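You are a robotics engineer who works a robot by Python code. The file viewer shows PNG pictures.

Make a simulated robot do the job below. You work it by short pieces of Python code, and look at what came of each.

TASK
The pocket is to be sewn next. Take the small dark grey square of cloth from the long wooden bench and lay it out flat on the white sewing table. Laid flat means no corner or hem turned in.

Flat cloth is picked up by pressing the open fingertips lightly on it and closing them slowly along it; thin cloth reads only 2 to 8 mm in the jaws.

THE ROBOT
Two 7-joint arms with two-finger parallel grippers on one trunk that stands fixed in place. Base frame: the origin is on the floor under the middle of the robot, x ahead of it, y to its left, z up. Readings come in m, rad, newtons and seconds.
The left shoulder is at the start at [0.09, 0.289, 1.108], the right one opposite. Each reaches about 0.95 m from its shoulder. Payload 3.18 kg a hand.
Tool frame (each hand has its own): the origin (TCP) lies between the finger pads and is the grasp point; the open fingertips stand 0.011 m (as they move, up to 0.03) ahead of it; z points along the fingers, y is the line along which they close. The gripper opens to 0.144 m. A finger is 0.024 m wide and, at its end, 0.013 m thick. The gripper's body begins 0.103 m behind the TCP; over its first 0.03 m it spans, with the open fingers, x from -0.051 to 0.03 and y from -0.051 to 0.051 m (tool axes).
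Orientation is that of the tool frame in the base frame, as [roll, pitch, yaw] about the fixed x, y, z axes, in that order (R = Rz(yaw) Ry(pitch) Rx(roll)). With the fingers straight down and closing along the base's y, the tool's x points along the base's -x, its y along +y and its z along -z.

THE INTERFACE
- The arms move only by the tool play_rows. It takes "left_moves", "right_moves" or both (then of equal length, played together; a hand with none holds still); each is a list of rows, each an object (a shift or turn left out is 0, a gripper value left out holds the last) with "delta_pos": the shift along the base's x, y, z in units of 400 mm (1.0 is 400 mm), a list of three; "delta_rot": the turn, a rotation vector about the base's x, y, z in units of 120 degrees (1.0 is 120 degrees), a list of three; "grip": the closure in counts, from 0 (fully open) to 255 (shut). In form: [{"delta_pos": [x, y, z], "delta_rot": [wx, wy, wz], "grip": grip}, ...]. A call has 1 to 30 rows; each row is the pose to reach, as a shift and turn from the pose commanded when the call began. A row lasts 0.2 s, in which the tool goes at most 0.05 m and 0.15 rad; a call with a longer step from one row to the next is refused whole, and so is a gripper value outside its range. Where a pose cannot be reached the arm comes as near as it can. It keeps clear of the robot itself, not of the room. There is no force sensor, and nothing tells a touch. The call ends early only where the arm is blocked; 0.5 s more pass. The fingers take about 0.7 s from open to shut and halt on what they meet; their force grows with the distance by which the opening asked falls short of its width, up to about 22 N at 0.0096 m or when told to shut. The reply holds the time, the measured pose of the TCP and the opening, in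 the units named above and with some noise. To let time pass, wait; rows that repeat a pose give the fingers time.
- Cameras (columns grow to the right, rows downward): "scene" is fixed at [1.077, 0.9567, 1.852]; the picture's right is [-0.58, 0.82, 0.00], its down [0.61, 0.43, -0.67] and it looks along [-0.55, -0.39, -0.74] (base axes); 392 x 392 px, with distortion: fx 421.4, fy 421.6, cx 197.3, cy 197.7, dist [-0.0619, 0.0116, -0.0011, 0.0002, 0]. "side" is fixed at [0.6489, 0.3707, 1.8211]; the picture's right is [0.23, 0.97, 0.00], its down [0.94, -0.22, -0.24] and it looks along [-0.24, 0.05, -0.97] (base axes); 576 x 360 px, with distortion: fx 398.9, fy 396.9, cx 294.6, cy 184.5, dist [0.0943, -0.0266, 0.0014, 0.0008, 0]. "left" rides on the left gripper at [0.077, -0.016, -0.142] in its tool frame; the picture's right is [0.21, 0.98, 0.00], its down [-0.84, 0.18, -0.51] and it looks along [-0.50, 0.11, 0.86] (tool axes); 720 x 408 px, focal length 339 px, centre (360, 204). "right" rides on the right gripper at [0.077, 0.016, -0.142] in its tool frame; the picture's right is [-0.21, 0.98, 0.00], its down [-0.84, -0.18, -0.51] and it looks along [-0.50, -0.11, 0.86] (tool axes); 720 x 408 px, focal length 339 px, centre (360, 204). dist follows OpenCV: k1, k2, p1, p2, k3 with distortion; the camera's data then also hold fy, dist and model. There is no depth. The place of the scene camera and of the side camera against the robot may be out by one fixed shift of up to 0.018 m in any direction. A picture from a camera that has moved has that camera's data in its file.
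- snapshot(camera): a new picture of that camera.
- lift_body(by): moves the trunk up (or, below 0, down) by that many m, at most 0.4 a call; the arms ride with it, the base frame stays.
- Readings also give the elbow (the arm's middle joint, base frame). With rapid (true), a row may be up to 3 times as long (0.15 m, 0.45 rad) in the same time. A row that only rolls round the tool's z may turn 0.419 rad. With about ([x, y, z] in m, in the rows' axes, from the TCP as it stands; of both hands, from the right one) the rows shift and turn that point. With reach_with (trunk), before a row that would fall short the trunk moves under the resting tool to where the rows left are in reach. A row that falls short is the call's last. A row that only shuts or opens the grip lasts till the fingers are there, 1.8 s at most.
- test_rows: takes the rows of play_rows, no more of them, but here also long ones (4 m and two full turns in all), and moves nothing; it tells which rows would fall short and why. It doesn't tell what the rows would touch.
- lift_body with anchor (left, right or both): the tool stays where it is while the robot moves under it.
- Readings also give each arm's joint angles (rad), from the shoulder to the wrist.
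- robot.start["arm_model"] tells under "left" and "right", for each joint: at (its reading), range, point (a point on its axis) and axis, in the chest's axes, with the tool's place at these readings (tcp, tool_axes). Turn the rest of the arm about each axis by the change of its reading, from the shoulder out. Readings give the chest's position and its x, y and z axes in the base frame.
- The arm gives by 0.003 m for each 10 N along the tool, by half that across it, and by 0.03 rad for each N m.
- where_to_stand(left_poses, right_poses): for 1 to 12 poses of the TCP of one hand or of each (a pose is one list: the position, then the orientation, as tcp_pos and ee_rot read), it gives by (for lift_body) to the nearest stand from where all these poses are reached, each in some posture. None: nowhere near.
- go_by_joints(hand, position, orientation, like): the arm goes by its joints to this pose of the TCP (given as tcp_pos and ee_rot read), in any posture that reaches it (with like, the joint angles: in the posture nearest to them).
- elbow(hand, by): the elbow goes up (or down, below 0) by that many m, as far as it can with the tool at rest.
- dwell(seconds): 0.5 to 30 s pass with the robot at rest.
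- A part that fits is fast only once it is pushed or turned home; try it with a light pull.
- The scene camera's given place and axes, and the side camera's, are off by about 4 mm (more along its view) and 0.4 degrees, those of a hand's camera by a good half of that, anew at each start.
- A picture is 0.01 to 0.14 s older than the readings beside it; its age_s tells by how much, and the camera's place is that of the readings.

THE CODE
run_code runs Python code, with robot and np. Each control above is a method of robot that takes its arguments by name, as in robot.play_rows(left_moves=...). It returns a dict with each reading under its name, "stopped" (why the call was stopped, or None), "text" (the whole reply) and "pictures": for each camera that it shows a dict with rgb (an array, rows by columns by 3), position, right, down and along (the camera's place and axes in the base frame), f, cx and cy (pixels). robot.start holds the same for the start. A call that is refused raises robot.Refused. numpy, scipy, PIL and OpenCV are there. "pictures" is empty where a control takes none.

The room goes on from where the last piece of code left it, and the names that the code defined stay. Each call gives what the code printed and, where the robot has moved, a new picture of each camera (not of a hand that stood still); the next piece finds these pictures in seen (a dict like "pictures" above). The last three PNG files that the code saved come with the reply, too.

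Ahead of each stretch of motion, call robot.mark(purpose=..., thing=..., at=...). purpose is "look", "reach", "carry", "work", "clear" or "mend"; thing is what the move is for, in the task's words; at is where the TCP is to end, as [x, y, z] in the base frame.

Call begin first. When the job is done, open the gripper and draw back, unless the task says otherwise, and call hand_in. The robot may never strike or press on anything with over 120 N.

Request:
begin()

```text
The code runs in /workdir/runs/start0.
time_s: 0.0
left_tcp_pos: [0.4263, 0.4866, 1.0856]
left_ee_rot: [-3.141, 0.0, -3.141]
left_finger_gap: 0.1439
left_joint angles: [0.295, 2.32, 0.019, 1.925, 2.852, -1.737, 0.806]
left_elbow: [0.0971, 0.5569, 1.3606]
right_tcp_pos: [0.4951, 0.0095, 1.0682]
right_ee_rot: [-3.14, -0.003, -3.141]
right_finger_gap: 0.1434
right_joint angles: [2.299, 0.157, -1.641, 1.545, -1.682, 1.958, -2.403]
right_elbow: [0.4048, -0.3139, 1.2925]
trunk travel left (down, up): [-0.191, 0.178]
chest position: [0.0695, -0.0005, 1.1129]
chest axes: [[0.9815, -0.0002, -0.1914], [0.0002, 1.0, 0.0], [0.1914, 0.0, 0.9815]]
at 0 s; pictures: scene, right, left, side
```

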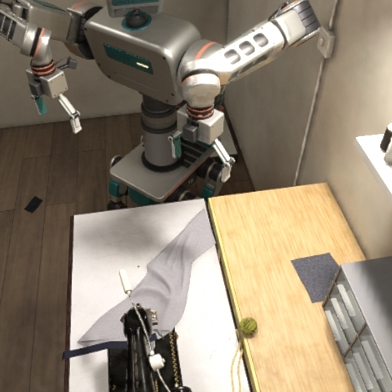

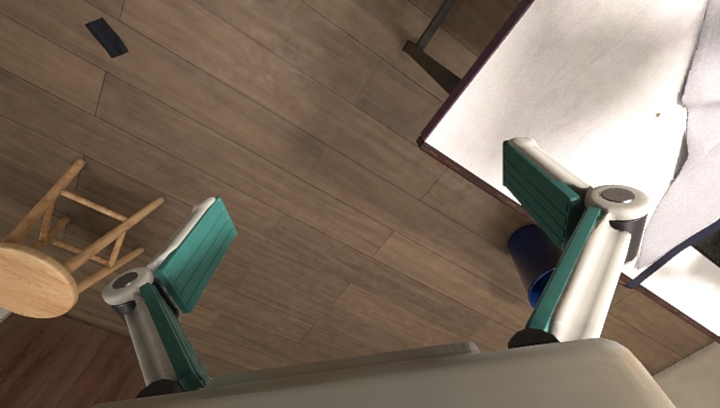

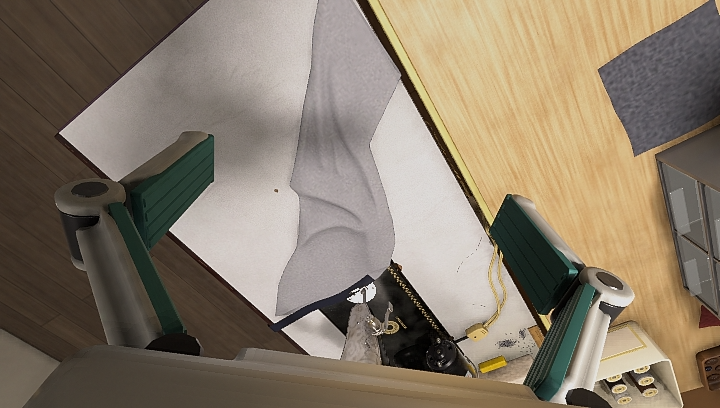

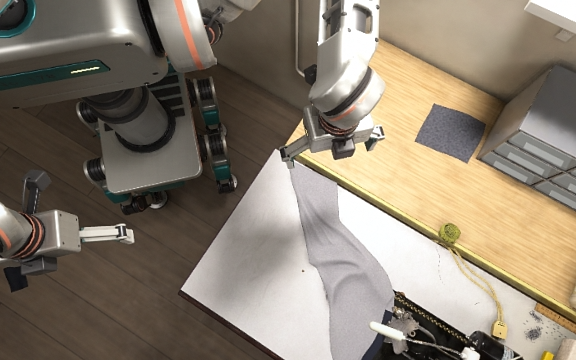

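```python
from PIL import Image
import cv2
S=robot.start
print(S.keys())
for k,v in S['pictures'].items():
    print(k,{a:(b if a!='rgb' else b.shape) for a,b in v.items()})
print(S['arm_model'])
def up(p,name,s=3,box=None):
    im=Image.fromarray(p['rgb'])
    if box: im=im.crop(box)
    im=im.resize((int(im.width*s),int(im.height*s)),Image.LANCZOS); im.save(name)
up(S['pictures']['scene'],'a.png',3)
up(S['pictures']['side'],'b.png',2.5)
up(S['pictures']['left'],'c.png',2)
```

```text
dict_keys(['stopped', 'text', 'time_s', 'left_tcp_pos', 'left_ee_rot', 'left_finger_gap', 'left_joint angles', 'left_elbow', 'right_tcp_pos', 'right_ee_rot', 'right_finger_gap', 'right_joint angles', 'right_elbow', 'trunk travel left (down, up)', 'chest position', 'chest axes', 'pictures', 'arm_model'])
scene {'position': array([1.077 , 0.9567, 1.852 ]), 'right': array([-0.5775,  0.8164,  0.    ]), 'down': array([ 0.6075,  0.4297, -0.6681]), 'along': array([-0.5454, -0.3858, -0.7441]), 'f': 421.4, 'cx': 197.3, 'cy': 197.7, 'fy': 421.6, 'dist': array([-0.0619,  0.0116, -0.0011,  0.0002,  0.    ]), 'model': 'radial', 'age_s': 0.092, 'rgb': (392, 392, 3)}
right {'position': array([0.4175, 0.0254, 1.2122]), 'right': array([2.090e-01, 9.779e-01, 4.000e-04]), 'down': array([ 0.8425, -0.1803,  0.5077]), 'along': array([ 0.4965, -0.1058, -0.8615]), 'f': 338.8, 'cx': 360.0, 'cy': 204.0, 'age_s': 0.084, 'rgb': (408, 720, 3)}
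left {'position': array([0.3478, 0.4709, 1.229 ]), 'right': array([-2.092e-01,  9.778e-01,  5.000e-04]), 'down': array([0.8421, 0.18  , 0.5083]), 'along': array([ 0.497 ,  0.1068, -0.8612]), 'f': 338.8, 'cx': 360.0, 'cy': 204.0, 'age_s': 0.089, 'rgb': (408, 720, 3)}
side {'position': array([0.6489, 0.3707, 1.8211]), 'right': array([0.2259, 0.9742, 0.    ]), 'down': array([ 0.9449, -0.2191, -0.2431]), 'along': array([-0.2368,  0.0549, -0.97  ]), 'f': 398.9, 'cx': 294.6, 'cy': 184.5, 'fy': 396.9, 'dist': array([ 0.0943, -0.0266,  0.0014,  0.0008,  0.    ]), 'model': 'radial', 'age_s': 0.08, 'rgb': (360, 576, 3)}
{'left': {'at': [0.29444, 2.31867, 0.0199, 1.92492, 2.85222, -1.73695, 0.80669], 'range': [[-1.15192, 2.96706], [-0.40143, 2.56563], [-2.56563, 2.56563], [0.03491, 2.51327], [-2.86234, 2.86234], [-2.86234, 2.86234], [-3.00197, 3.00197]], 'point': [[0.02, 0.2156, 0.0], [0.02, 0.2886, 0.0], [-0.0015, 0.3686, 0.0711], [-0.0221, 0.555, 0.2464], [0.0859, 0.5477, 0.2752], [0.3057, 0.4867, 0.2888], [0.3162, 0.4867, 0.2349]], 'axis': [[0.0, -1.0, 0.0], [0.9569, 0.0, 0.2903], [0.1974, -0.7331, -0.6508], [0.2318, 0.68, -0.6956], [-0.9619, 0.267, -0.0596], [-0.7094, -0.5995, 0.3706], [-0.1921, -0.0003, 0.9814]], 'slides': [False, False, False, False, False, False, False], 'tcp': [0.3539, 0.4867, 0.0425], 'tool_axes': [[-0.9814, -0.0005, -0.1921], [-0.0005, 1.0, 0.0002], [0.1921, 0.0003, -0.9814]]}, 'right': {'at': [2.29895, 0.15725, -1.64009, 1.54479, -1.68197, 1.95843, -2.40349], 'range': [[-1.15192, 2.96706], [-0.40143, 2.56563], [-2.56563, 2.56563], [0.03491, 2.51327], [-2.86234, 2.86234], [-2.86234, 2.86234], [-3.00197, 3.00197]], 'point': [[0.02, -0.2156, 0.0], [0.02, -0.2886, 0.0], [0.1005, -0.3057, 0.0718], [0.2935, -0.3148, 0.2409], [0.3359, -0.215, 0.2688], [0.3775,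 0.0091, 0.2847], [0.3879, 0.0091, 0.2307]], 'axis': [[0.0, -1.0, 0.0], [0.6655, 0.0, -0.7464], [0.7372, -0.1567, 0.6573], [-0.6558, 0.0684, 0.7519], [0.1818, 0.9809, 0.0693], [-0.4767, 0.6408, -0.6018], [0.1904, 0.0002, -0.9817]], 'slides': [False, False, False, False, False, False, False], 'tcp': [0.4253, 0.0091, 0.0383], 'tool_axes': [[-0.9817, 0.0003, -0.1904], [0.0003, 1.0, 0.0003], [0.1904, 0.0002, -0.9817]]}}
at 0 s; pictures: a.png, b.png, c.png
```

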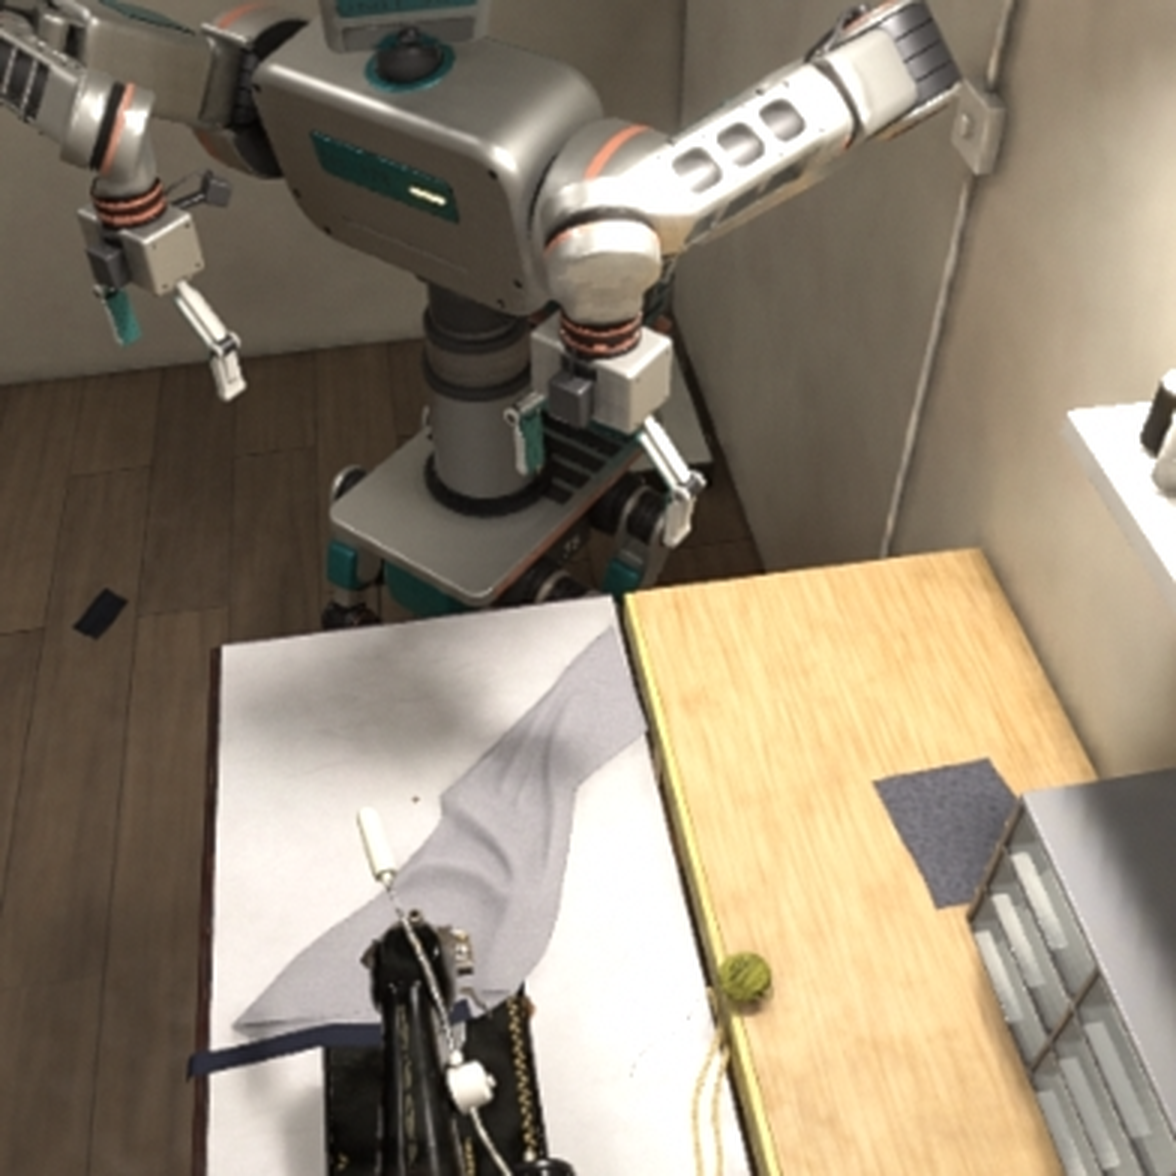

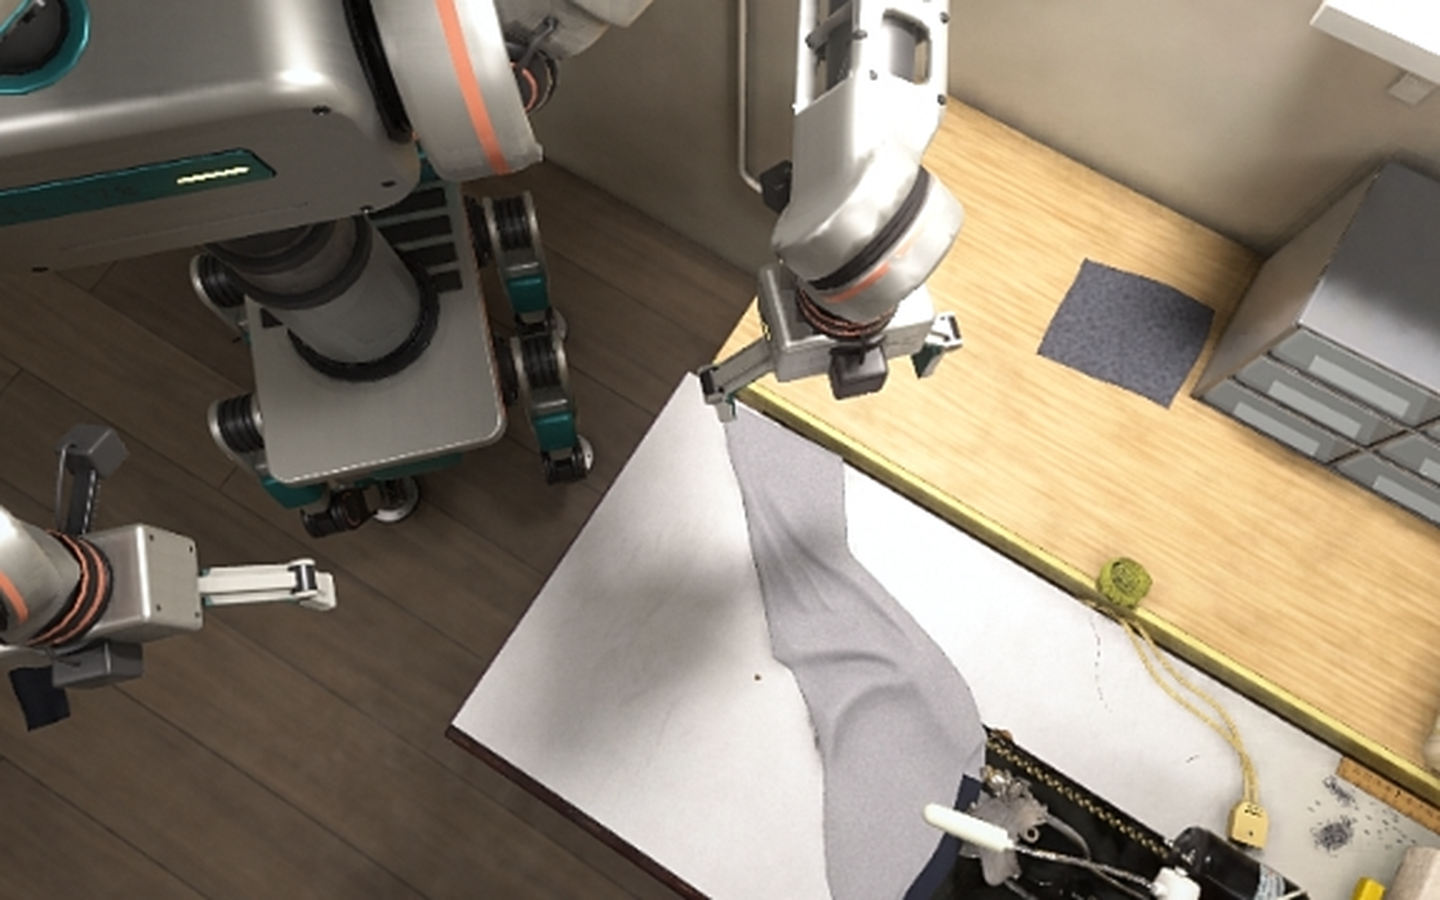

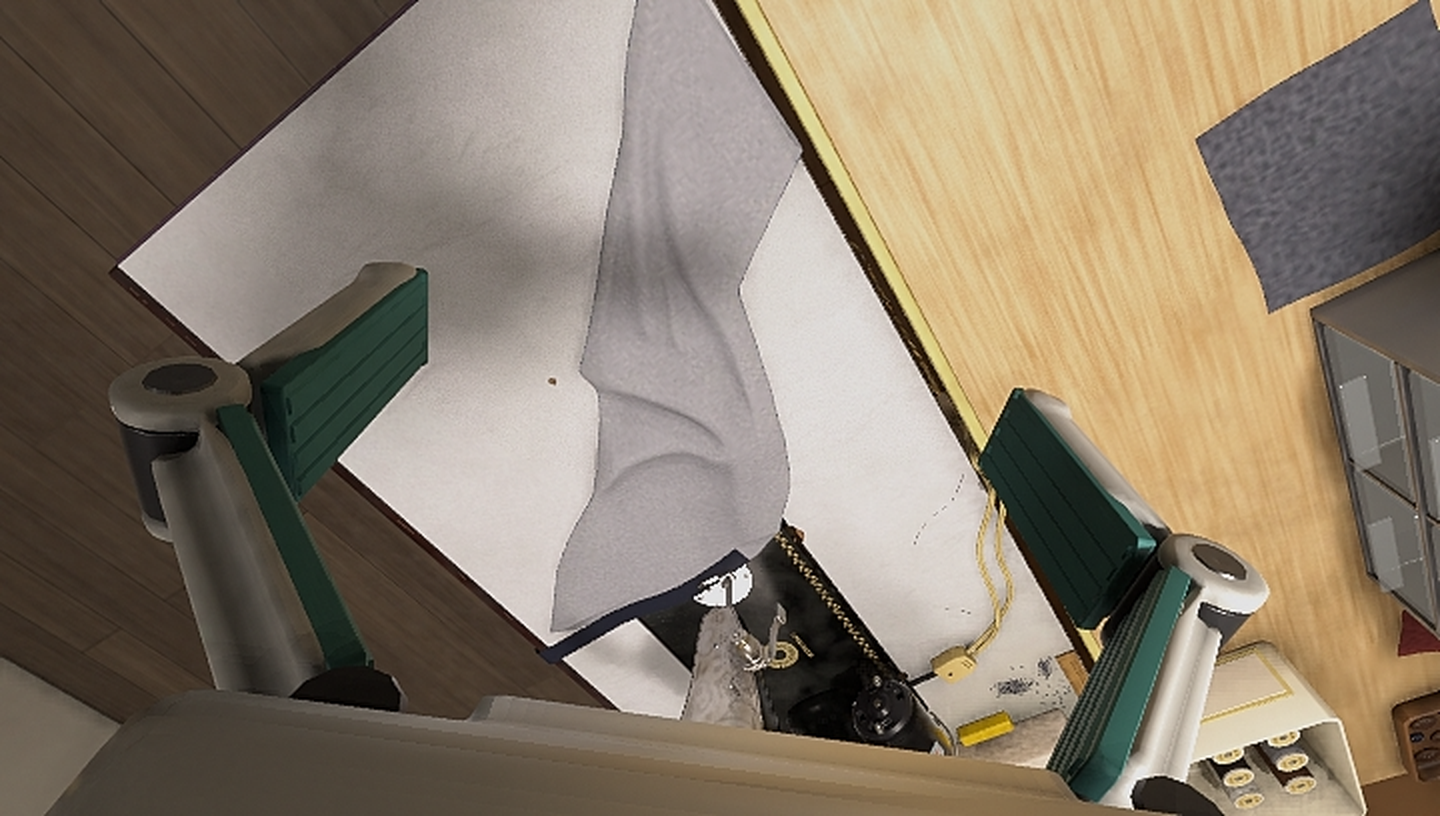

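```python
from scipy.spatial.transform import Rotation as Rot
def ray(p,u,v):
    fy=p.get('fy',p['f'])
    if 'dist' in p:
        K=np.array([[p['f'],0,p['cx']],[0,fy,p['cy']],[0,0,1]])
        x,y=cv2.undistortPoints(np.array([[[u,v]]],float),K,np.array(p['dist'],float))[0,0]
    else: x,y=(u-p['cx'])/p['f'],(v-p['cy'])/fy
    d=np.array(p['right'])*x+np.array(p['down'])*y+np.array(p['along'])
    return np.array(p['position'],float),d/np.linalg.norm(d)
def proj(p,X):
    X=np.atleast_2d(np.array(X,float))-np.array(p['position'])
    c=np.c_[X@p['right'],X@p['down'],X@p['along']]
    fy=p.get('fy',p['f'])
    K=np.array([[p['f'],0,p['cx']],[0,fy,p['cy']],[0,0,1]])
    return cv2.projectPoints(c,np.zeros(3),np.zeros(3),K,np.array(p.get('dist',np.zeros(5)),float))[0][:,0]
def onz(p,u,v,z):
    o,d=ray(p,u,v); return o+d*(z-o[2])/d[2]
def tri(obs):
    A=np.zeros((3,3));b=np.zeros(3);rs=[]
    for p,u,v in obs:
        o,d=ray(p,u,v);M=np.eye(3)-np.outer(d,d);A+=M;b+=M@o;rs.append((o,M))
    X=np.linalg.solve(A,b)
    return X,[round(float(np.linalg.norm(M@(X-o))),4) for o,M in rs]
P=S['pictures']
def sc(u,v):return (P['scene'],(u+.5)/3-.5,(v+.5)/3-.5)
def sd(u,v):return (P['side'],(u+.5)/2.5-.5,(v+.5)/2.5-.5)
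def lf(u,v):return (P['left'],(u+.5)/2-.5,(v+.5)/2-.5)
np.set_printoptions(precision=4,suppress=True)
pts={'A':[sc(875,779),sd(1037,353),lf(1196,140)],'B':[sc(990,759),sd(1086,259)],'D':[sc(937,908),sd(1170,408),lf(1269,313)],
'T1':[sc(222,647),sd(452,724),lf(117,265),(P['right'],425,141)],'T2':[sc(611,597),sd(691,374)],
'dot':[sc(415,799),sd(757,677),lf(552,381),(P['right'],657.5,115)],
'lc':[sc(648,733),sd(843,457),lf(802,153)],
'box':[sd(1194,397),lf(1312,312)],
'boxtop':[sc(1022,796),sd(1298,325)],
'lamp':[sc(366,808),sd(925,811)],
'yarn':[sc(744,979),sd(1125,582)],
'shelf':[sc(1068,411),sd(1323,3)],
}
for k,o in pts.items():
    print(k,*tri(o))
    if len(o)>2:
        import itertools
        for i,j in itertools.combinations(range(len(o)),2): print('   ',i,j,*tri([o[i],o[j]]))
up(P['side'],'a.png',8,(400,80,520,180))
up(P['left'],'b.png',5,(560,0,720,200))
up(P['scene'],'c.png',8,(270,230,392,330))
```

```text
A [0.3491 0.7754 0.7905] [0.0103, 0.0025, 0.0078]
    0 1 [0.3459 0.7778 0.791 ] [0.0064, 0.0064]
    0 2 [0.3483 0.7761 0.7912] [0.009, 0.009]
    1 2 [0.353  0.7716 0.79  ] [0.0026, 0.0026]
B [0.2512 0.8634 0.7854] [0.0049, 0.0049]
D [0.442  0.8897 0.7901] [0.0079, 0.001, 0.0076]
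    0 1 [0.44   0.8919 0.7929] [0.0042, 0.0042]
    0 2 [0.4414 0.8894 0.7899] [0.0078, 0.0078]
    1 2 [0.4449 0.8887 0.7868] [0.0037, 0.0037]
T1 [0.5905 0.0864 0.7611] [0.0122, 0.0023, 0.0022, 0.009]
    0 1 [0.5873 0.0901 0.7584] [0.0069, 0.0069]
    0 2 [0.5857 0.0972 0.7695] [0.0051, 0.0051]
    0 3 [0.5892 0.0868 0.7592] [0.0105, 0.0105]
    1 2 [0.5919 0.0855 0.7619] [0.0014, 0.0014]
    1 3 [0.5951 0.0828 0.7588] [0.0037, 0.0037]
    2 3 [0.5961 0.08   0.7571] [0.0022, 0.0022]
T2 [0.2727 0.4068 0.7582] [0.006, 0.006]
dot [0.6191 0.3971 0.76  ] [0.0121, 0.0014, 0.0032, 0.0103]
    0 1 [0.6146 0.4019 0.7614] [0.0056, 0.0056]
    0 2 [0.6139 0.4018 0.7679] [0.0063, 0.0063]
    0 3 [0.6181 0.3977 0.7581] [0.0111, 0.0111]
    1 2 [0.6188 0.3969 0.7656] [0.0016, 0.0016]
    1 3 [0.6236 0.3958 0.7557] [0.0054, 0.0054]
    2 3 [0.6272 0.3935 0.7537] [0.0017, 0.0017]
lc [0.4111 0.546  0.763 ] [0.0088, 0.0015, 0.0077]
    0 1 [0.4058 0.5485 0.756 ] [0.0045, 0.0045]
    0 2 [0.4114 0.5469 0.764 ] [0.0082, 0.0082]
    1 2 [0.4142 0.5402 0.7766] [0.0021, 0.0021]
box [0.4383 0.9179 0.786 ] [0.0031, 0.0031]
boxtop [0.4335 0.9175 0.9963] [0.0043, 0.0043]
lamp [0.7469 0.498  1.0032] [0.0057, 0.0057]
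yarn [0.6071 0.7826 0.8037] [0.004, 0.004]
shelf [0.3018 0.8292 1.2613] [0.0028, 0.0028]
at 0 s; pictures: a.png, b.png, c.png
```

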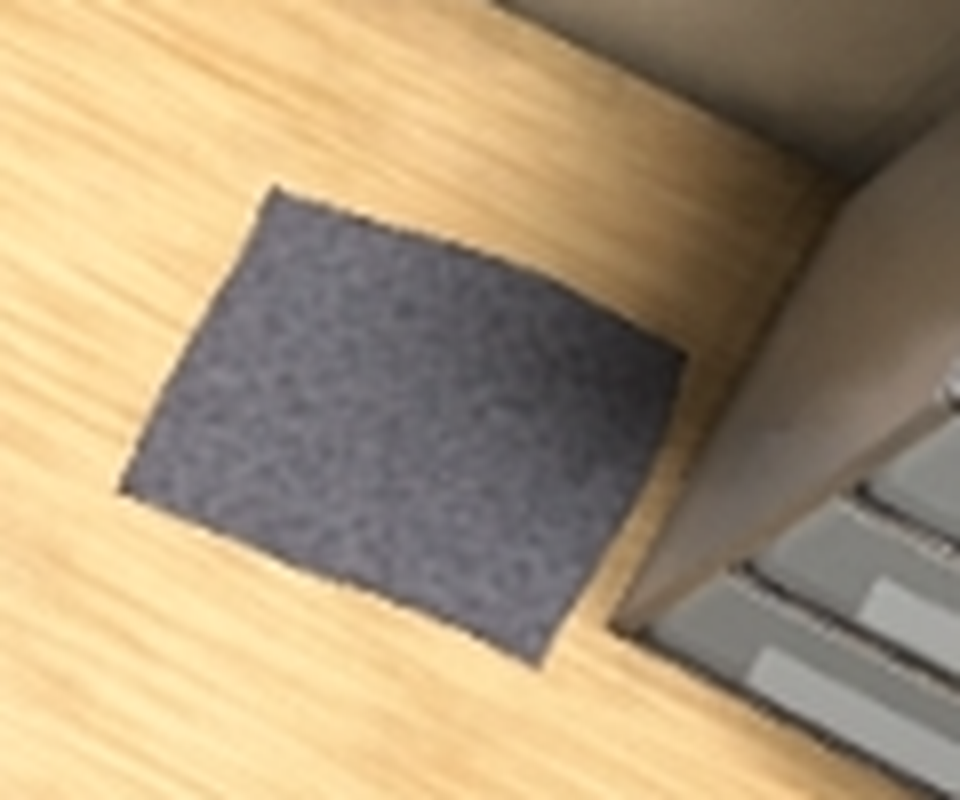

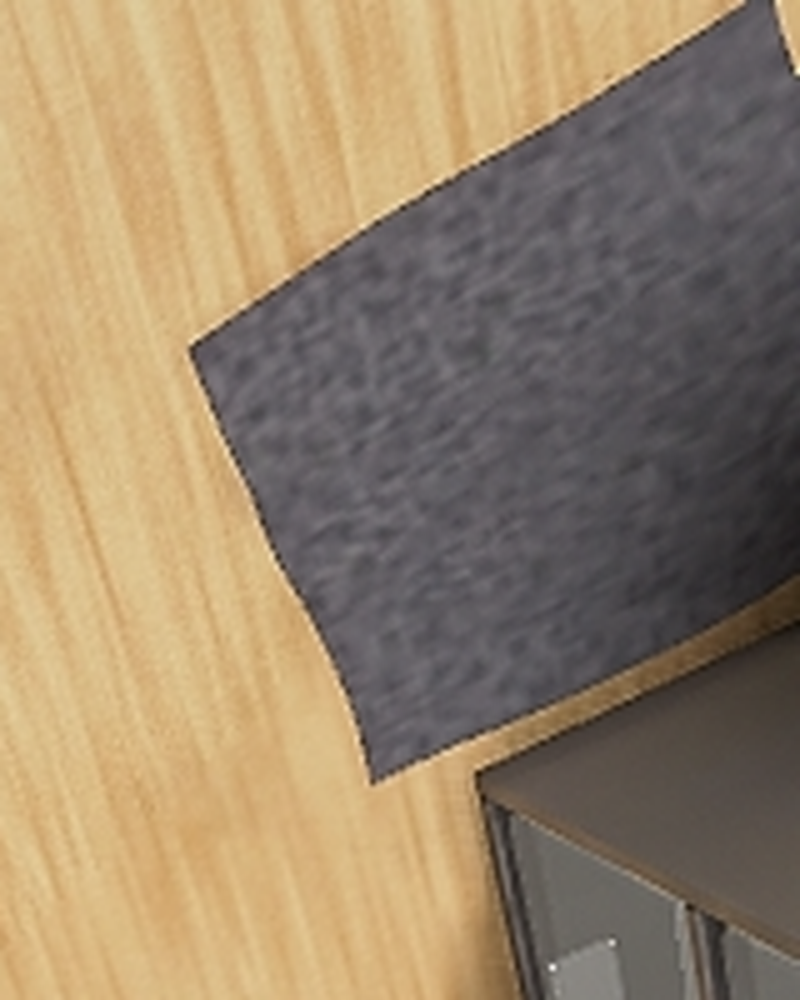

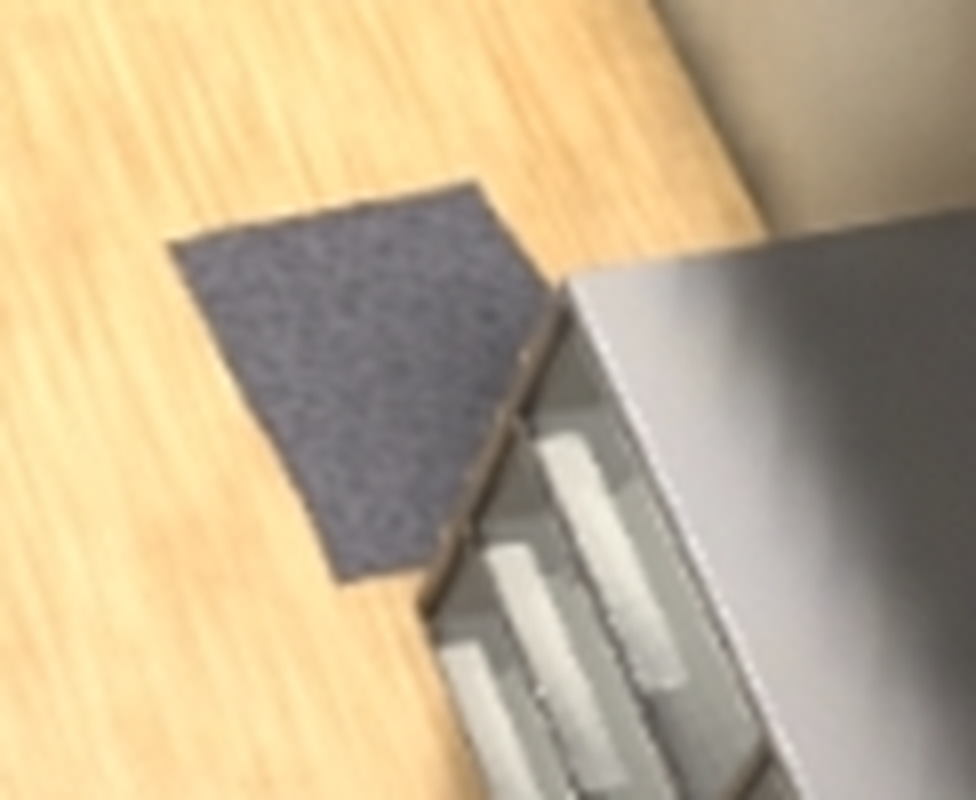

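```python
from PIL import ImageDraw
def topview(p,z,x0,x1,y0,y1,res=0.001,grid=0.05,name=None):
    # image: up = +x, left = +y
    xs=np.arange(x1,x0,-res);ys=np.arange(y1,y0,-res)
    X,Y=np.meshgrid(xs,ys,indexing='ij')
    Q=np.c_[X.ravel(),Y.ravel(),np.full(X.size,z)]-np.array(p['position'])
    c=np.c_[Q@p['right'],Q@p['down'],Q@p['along']]
    x=c[:,0]/c[:,2];y=c[:,1]/c[:,2]
    if 'dist' in p:
        k1,k2,p1,p2,k3=p['dist'];r2=x*x+y*y;f=1+k1*r2+k2*r2*r2
        x,y=x*f+2*p1*x*y+p2*(r2+2*x*x),y*f+p1*(r2+2*y*y)+2*p2*x*y
    u=(x*p['f']+p['cx']).reshape(X.shape).astype('f');v=(y*p.get('fy',p['f'])+p['cy']).reshape(X.shape).astype('f')
    u[(c[:,2]<=0).reshape(X.shape)]=-10
    im=Image.fromarray(cv2.remap(p['rgb'],u,v,cv2.INTER_CUBIC));d=ImageDraw.Draw(im)
    if grid:
        for gx in np.arange(np.ceil(x0/grid)*grid,x1,grid):
            r=(x1-gx)/res;d.line([(0,r),(im.width,r)],fill=(0,160,255),width=1);d.text((2,r),'x%.2f'%gx,fill=(255,0,0))
        for gy in np.arange(np.ceil(y0/grid)*grid,y1,grid):
            r=(y1-gy)/res;d.line([(r,0),(r,im.height)],fill=(0,160,255),width=1);d.text((r+2,2),'y%.2f'%gy,fill=(255,0,0))
    if name: im.save(name)
    return im
topview(P['side'],0.785,0,1.0,0,1.2,name='a.png',grid=0.1)
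topview(P['scene'],0.785,0,1.0,0,1.2,name='b.png',grid=0.1)
topview(P['left'],0.757,0.1,1.0,0,1.2,name='c.png',grid=0.1)
zb=0.785
for n,o in {'wall1':sd(952,98),'wall2':sd(1257,255),'wallsc':sc(977,548),'wallsc2':sc(1098,778),'bench corner':sc(626,595),'C':sd(1215,311)}.items(): print(n,onz(*o,zb))
for n,o in {'s1':sd(1323,3),'s2':sd(1311,22),'s3':sd(1440,83),'s4':sd(1440,57),'sc1':sc(1068,411),'sc2':sc(1150,402),'sc3':sc(1176,560),'sc4':sc(1066,432)}.items(): print(n,onz(*o,1.26),onz(*o,1.24))
```

```text
wall1 [0.0256 0.7709 0.785 ]
wall2 [0.2948 1.0395 0.785 ]
wallsc [-0.0261  0.7312  0.785 ]
wallsc2 [0.204 0.966 0.785]
bench corner [0.2744 0.4349 0.785 ]
C [0.3471 0.9747 0.785 ]
s1 [0.3039 0.8275 1.26  ] [0.2916 0.8437 1.24  ]
s2 [0.3149 0.816  1.26  ] [0.303  0.8319 1.24  ]
s3 [0.3748 0.8743 1.26  ] [0.365  0.8923 1.24  ]
s4 [0.3578 0.8808 1.26  ] [0.3475 0.899  1.24  ]
sc1 [0.2959 0.8296 1.26  ] [0.2695 0.8253 1.24  ]
sc2 [0.2497 0.876  1.26  ] [0.2218 0.8733 1.24  ]
sc3 [0.3989 0.9436 1.26  ] [0.376  0.9432 1.24  ]
sc4 [0.3193 0.837  1.26  ] [0.2937 0.833  1.24  ]
at 0 s; pictures: a.png, b.png, c.png
```

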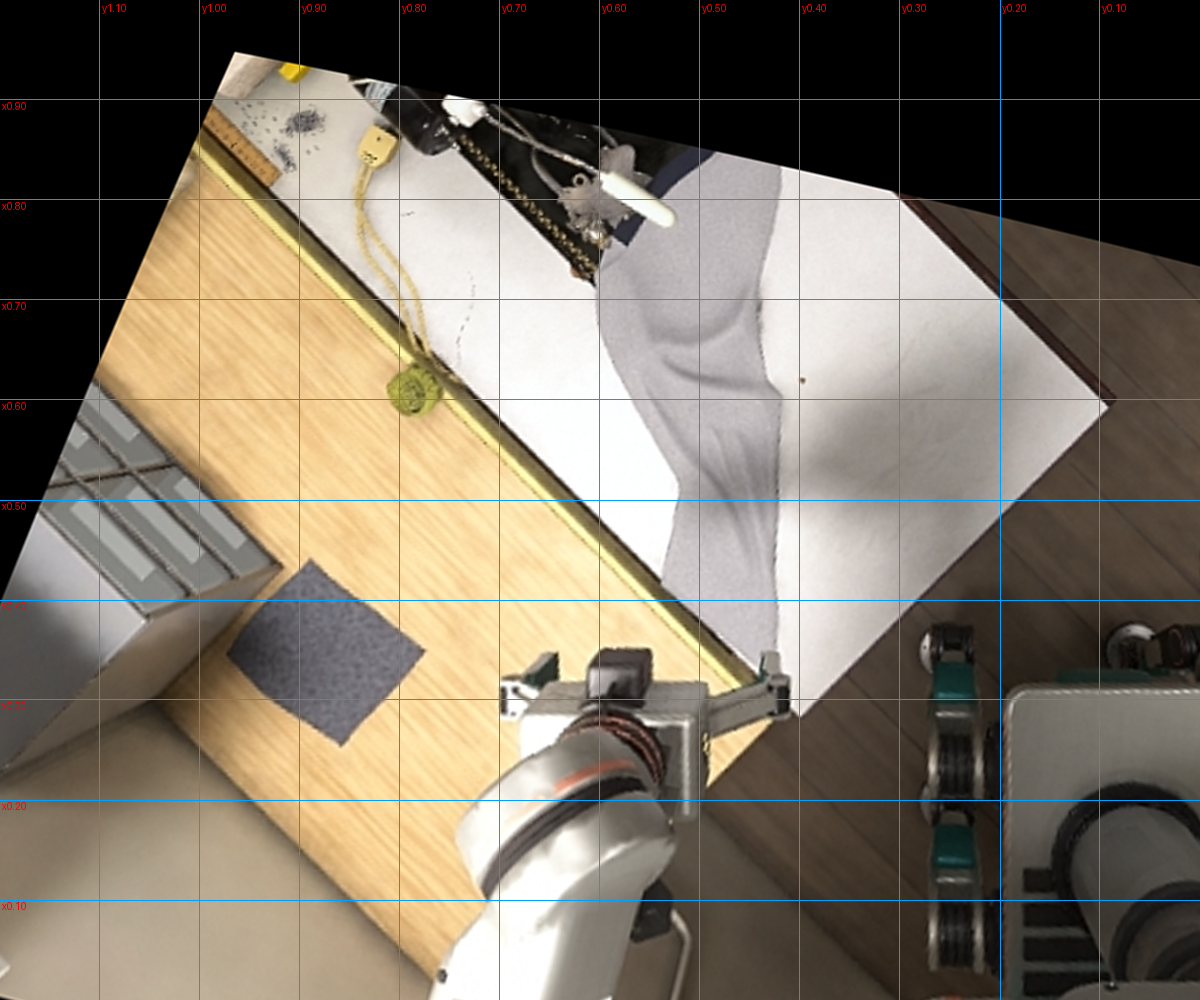

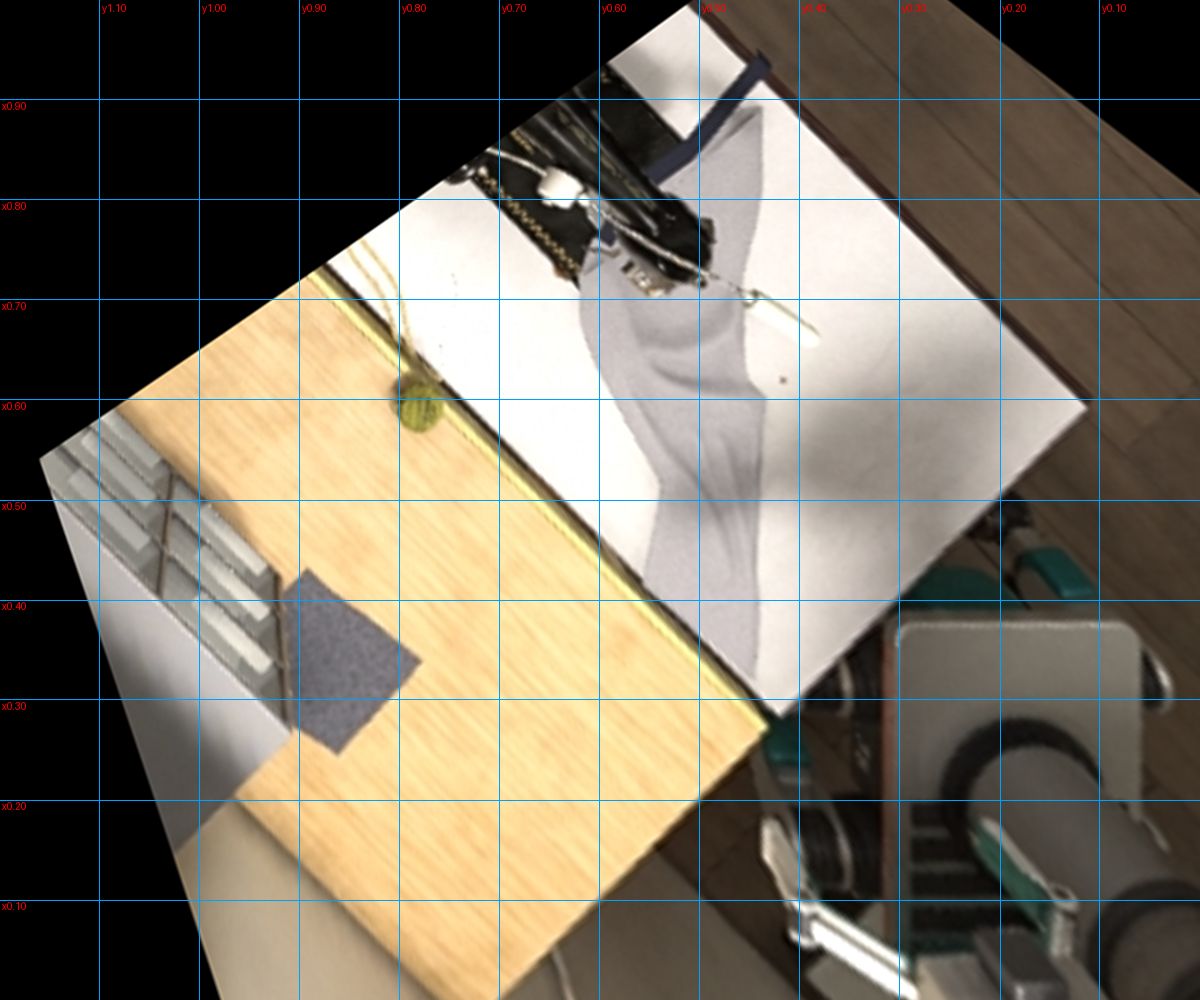

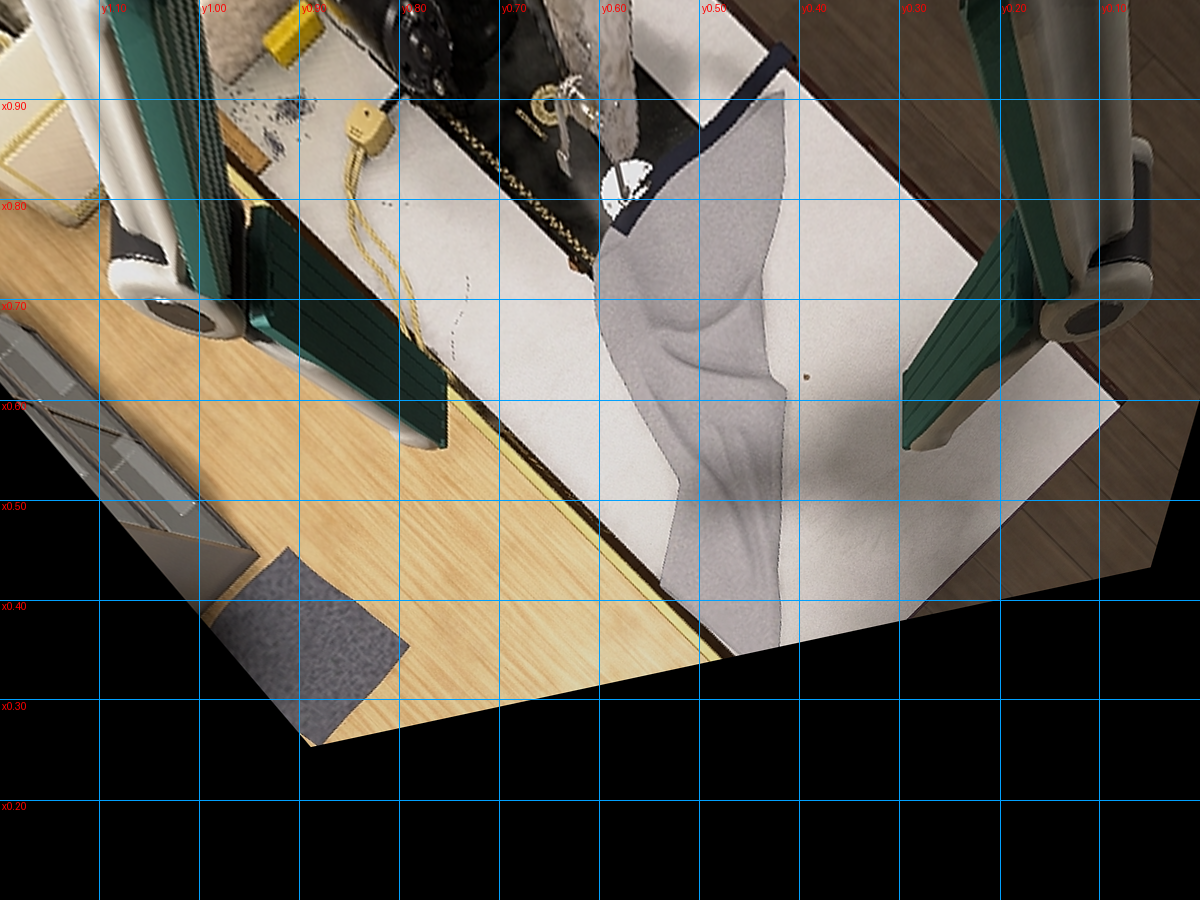

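```python
U=np.array([1,1,0])/2**.5; W=np.array([-1,1,0])/2**.5; Z=np.array([0,0,1.])
def uw(X): X=np.array(X); return np.array([X@U,X@W,X[2]])
def xyz(u,w,z): return u*U+w*W+z*Z
def onw(p,u,v,w):
    o,d=ray(p,u,v); return o+d*(w-o@W)/(d@W)
up(P['side'],'a.png',9,(476,0,576,90))
up(P['scene'],'b.png',6,(290,0,392,230))
for n,o in {'br1':sd(1388,92),'br2':sd(1412,106),'br3':sd(1432,88),'br4':sd(1403,74),'switch':sc(985,170),'switch2':sc(985,90)}.items(): print(n,uw(onw(*o,0.527)))
print('floor line',uw(onz(*sd(545,162),0)),uw(onz(*sd(755,275),0)))
for k in ['A','B','D','box','boxtop','shelf','T1','T2','lamp']: print(k,uw(tri(pts[k])[0]))
def Rof(r,h='left'): return Rot.from_euler('xyz',r[h+'_ee_rot']).as_matrix()
def toolray(p,r,u,v):
    o,d=ray(p,u,v);R=Rof(r);return R.T@(o-np.array(r['left_tcp_pos'])),R.T@d
for (u,v,s) in [(428,268,-1),(428,362,-1),(1017,388,1),(980,460,1)]:
    o,d=toolray(P['left'],S,*lf(u,v)[1:]); print(o+d*(s*0.072-o[1])/d[1])

cmd={'p':np.array(S['left_tcp_pos'],float),'R':Rot.from_euler('xyz',S['left_ee_rot'])}
R0=Rot.from_euler('xyz',[np.pi,0,np.pi])
def Ryaw(deg): return Rot.from_euler('z',deg,degrees=True)*R0
def mkrows(poses):
    rows=[]
    for p,R,g in poses:
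        r={'delta_pos':[float(a) for a in (np.array(p)-cmd['p'])/0.4],'delta_rot':[float(a) for a in (R*cmd['R'].inv()).as_rotvec()/np.radians(120)]}
        if g is not None: r['grip']=float(g)
        rows.append(r)
    return rows
def play(poses,**kw):
    r=robot.play_rows(left_moves=mkrows(poses),**kw)
    if r['stopped'] is None: cmd['p']=np.array(poses[-1][0],float);cmd['R']=poses[-1][1]
    print(r['text']); print('cmd',cmd['p'],'err mm',(np.array(r['left_tcp_pos'])-cmd['p'])*1000)
    return r
def ss(t): t=np.clip(t,0,1); return t*t*(3-2*t)
def bez(cp,t):
    cp=[np.array(c,float) for c in cp]
    while len(cp)>1: cp=[a*(1-t)+b*t for a,b in zip(cp[:-1],cp[1:])]
    return cp[0]
hover=xyz(0.835,0.364,0.865)
N=16
way=[(bez([cmd['p'],xyz(0.76,0.22,0.885),hover],ss(i/N)),Ryaw(-45*ss(i/N)),round(166*ss(i/N))) for i in range(1,N+1)]
print(max(np.linalg.norm(a[0]-b[0]) for a,b in zip(way[:-1],way[1:])))
print(robot.test_rows(left_moves=mkrows(way)))
```

```text
br1 [0.9109 0.527  1.0537]
br2 [0.9335 0.527  1.0511]
br3 [0.9332 0.527  1.0753]
br4 [0.9085 0.527  1.0759]
switch [0.3133 0.527  1.1705]
switch2 [0.2732 0.527  1.2395]
floor line [-0.1808  0.5171  0.    ] [0.3071 0.533  0.    ]
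A [0.7952 0.3014 0.7905]
B [0.7882 0.4329 0.7854]
D [0.9416 0.3166 0.7901]
box [0.959  0.3391 0.786 ]
boxtop [0.9553 0.3422 0.9963]
shelf [0.7997 0.3729 1.2613]
T1 [ 0.4787 -0.3565  0.7611]
T2 [0.4805 0.0948 0.7582]
lamp [ 0.8803 -0.176   1.0032]
[ 0.0126 -0.072   0.011 ]
[-0.0124 -0.072   0.0107]
[0.0155 0.072  0.0018]
[-0.0068  0.072   0.0023]
0.042627215623972495
{'stopped': None, 'text': 'every row is in reach', 'every row is in reach': '', 'pictures': {}}
at 0 s; pictures: scene, side, a.png, b.png
```

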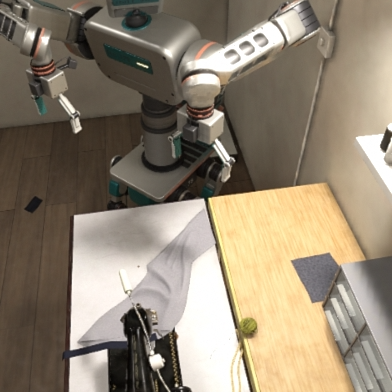

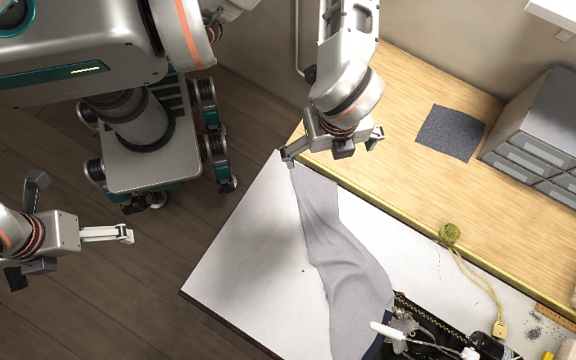

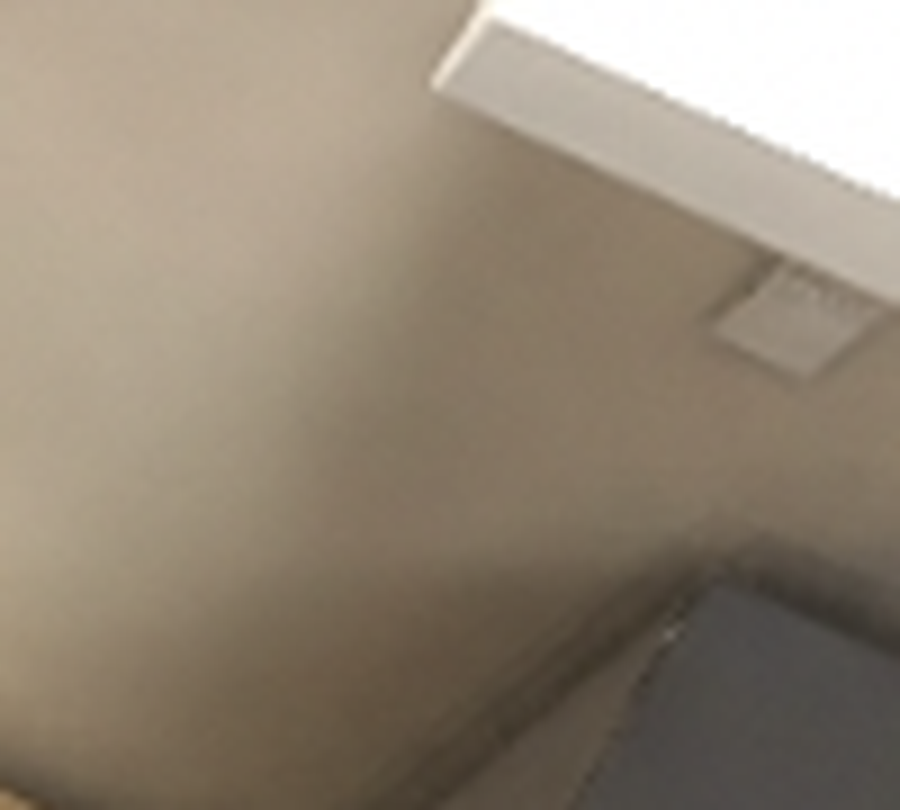

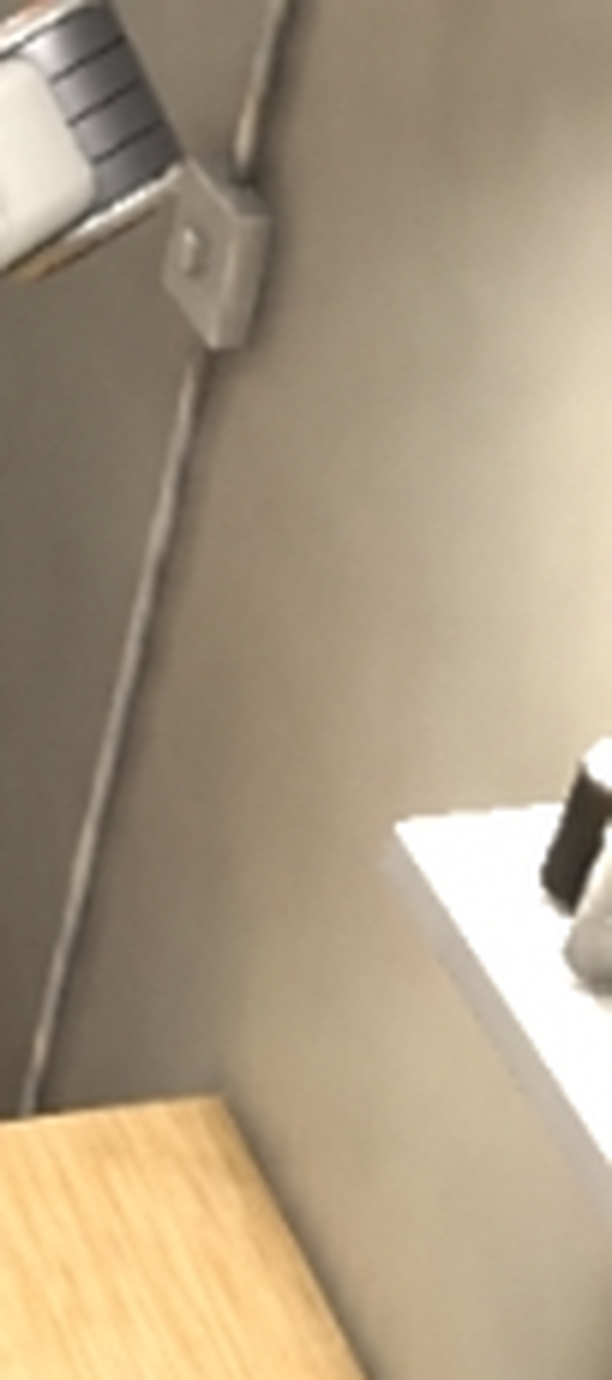

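```python
hover=xyz(0.825,0.345,0.858)
N=15
p0=cmd['p'].copy()
way=[(bez([p0,xyz(0.76,0.22,0.90),hover],ss(i/N)),Ryaw(-45*ss(i/N)),round(166*ss(i/N))) for i in range(1,N+1)]
print(max(np.linalg.norm(a[0]-b[0]) for a,b in zip(way[:-1],way[1:])))
robot.mark(purpose='reach',thing='small dark grey square of cloth',at=[float(a) for a in hover])
r1=play(way)
```

```text
0.043889349781797524
time_s: 4.0
left_tcp_pos: [0.3386, 0.8269, 0.8591]
left_ee_rot: [-3.141, 0.003, 2.357]
left_finger_gap: 0.0501
left_joint angles: [0.948, 1.817, -1.018, 1.306, 2.316, -1.656, -0.77]
left_elbow: [0.057, 0.647, 1.1657]
right_tcp_pos: [0.4951, 0.0095, 1.0683]
right_ee_rot: [-3.14, -0.003, -3.141]
right_finger_gap: 0.1434
right_joint angles: [2.302, 0.157, -1.639, 1.545, -1.682, 1.96, -2.403]
right_elbow: [0.4048, -0.3139, 1.2925]
left joints allow a turn about the tool's z of: [2.269, -4.189]
trunk travel left (down, up): [-0.191, 0.178]
chest position: [0.0703, 0.0008, 1.1118]
chest axes: [[0.9812, 0.0, -0.1931], [0.0, 1.0, 0.0], [0.1931, 0.0, 0.9812]]
cmd [0.3394 0.8273 0.858 ] err mm [-0.8113 -0.4149  1.1   ]
at 4 s; pictures: scene, left, side
```

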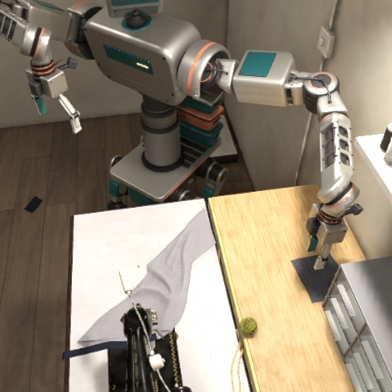

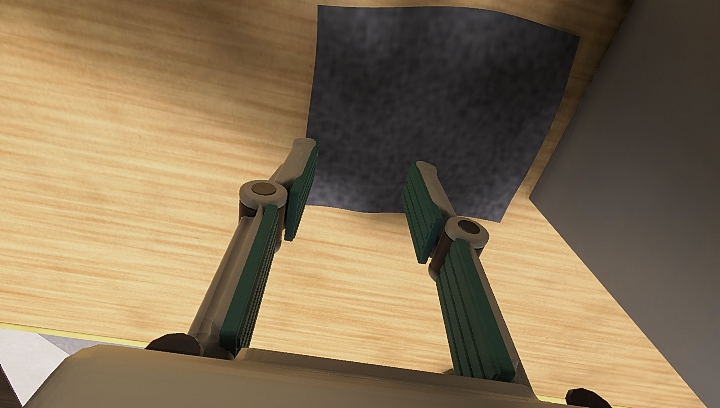

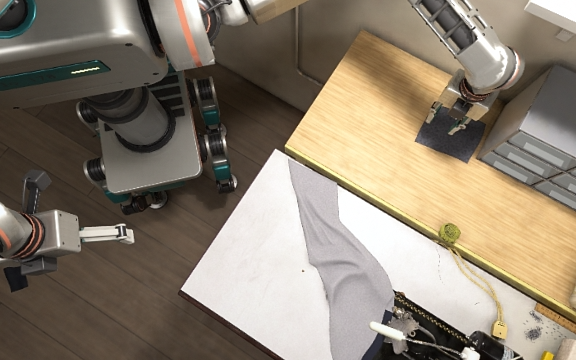

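```python
P1=dict(seen)
up(P1['left'],'a.png',4,(270,0,620,270))
up(P1['scene'],'b.png',5,(240,40,392,320))
print(P1['left']['position'],uw(r1['left_elbow']))
```

```text
[0.272  0.8722 1.0001] [0.4978 0.4172 1.1657]
at 4 s; pictures: a.png, b.png
```

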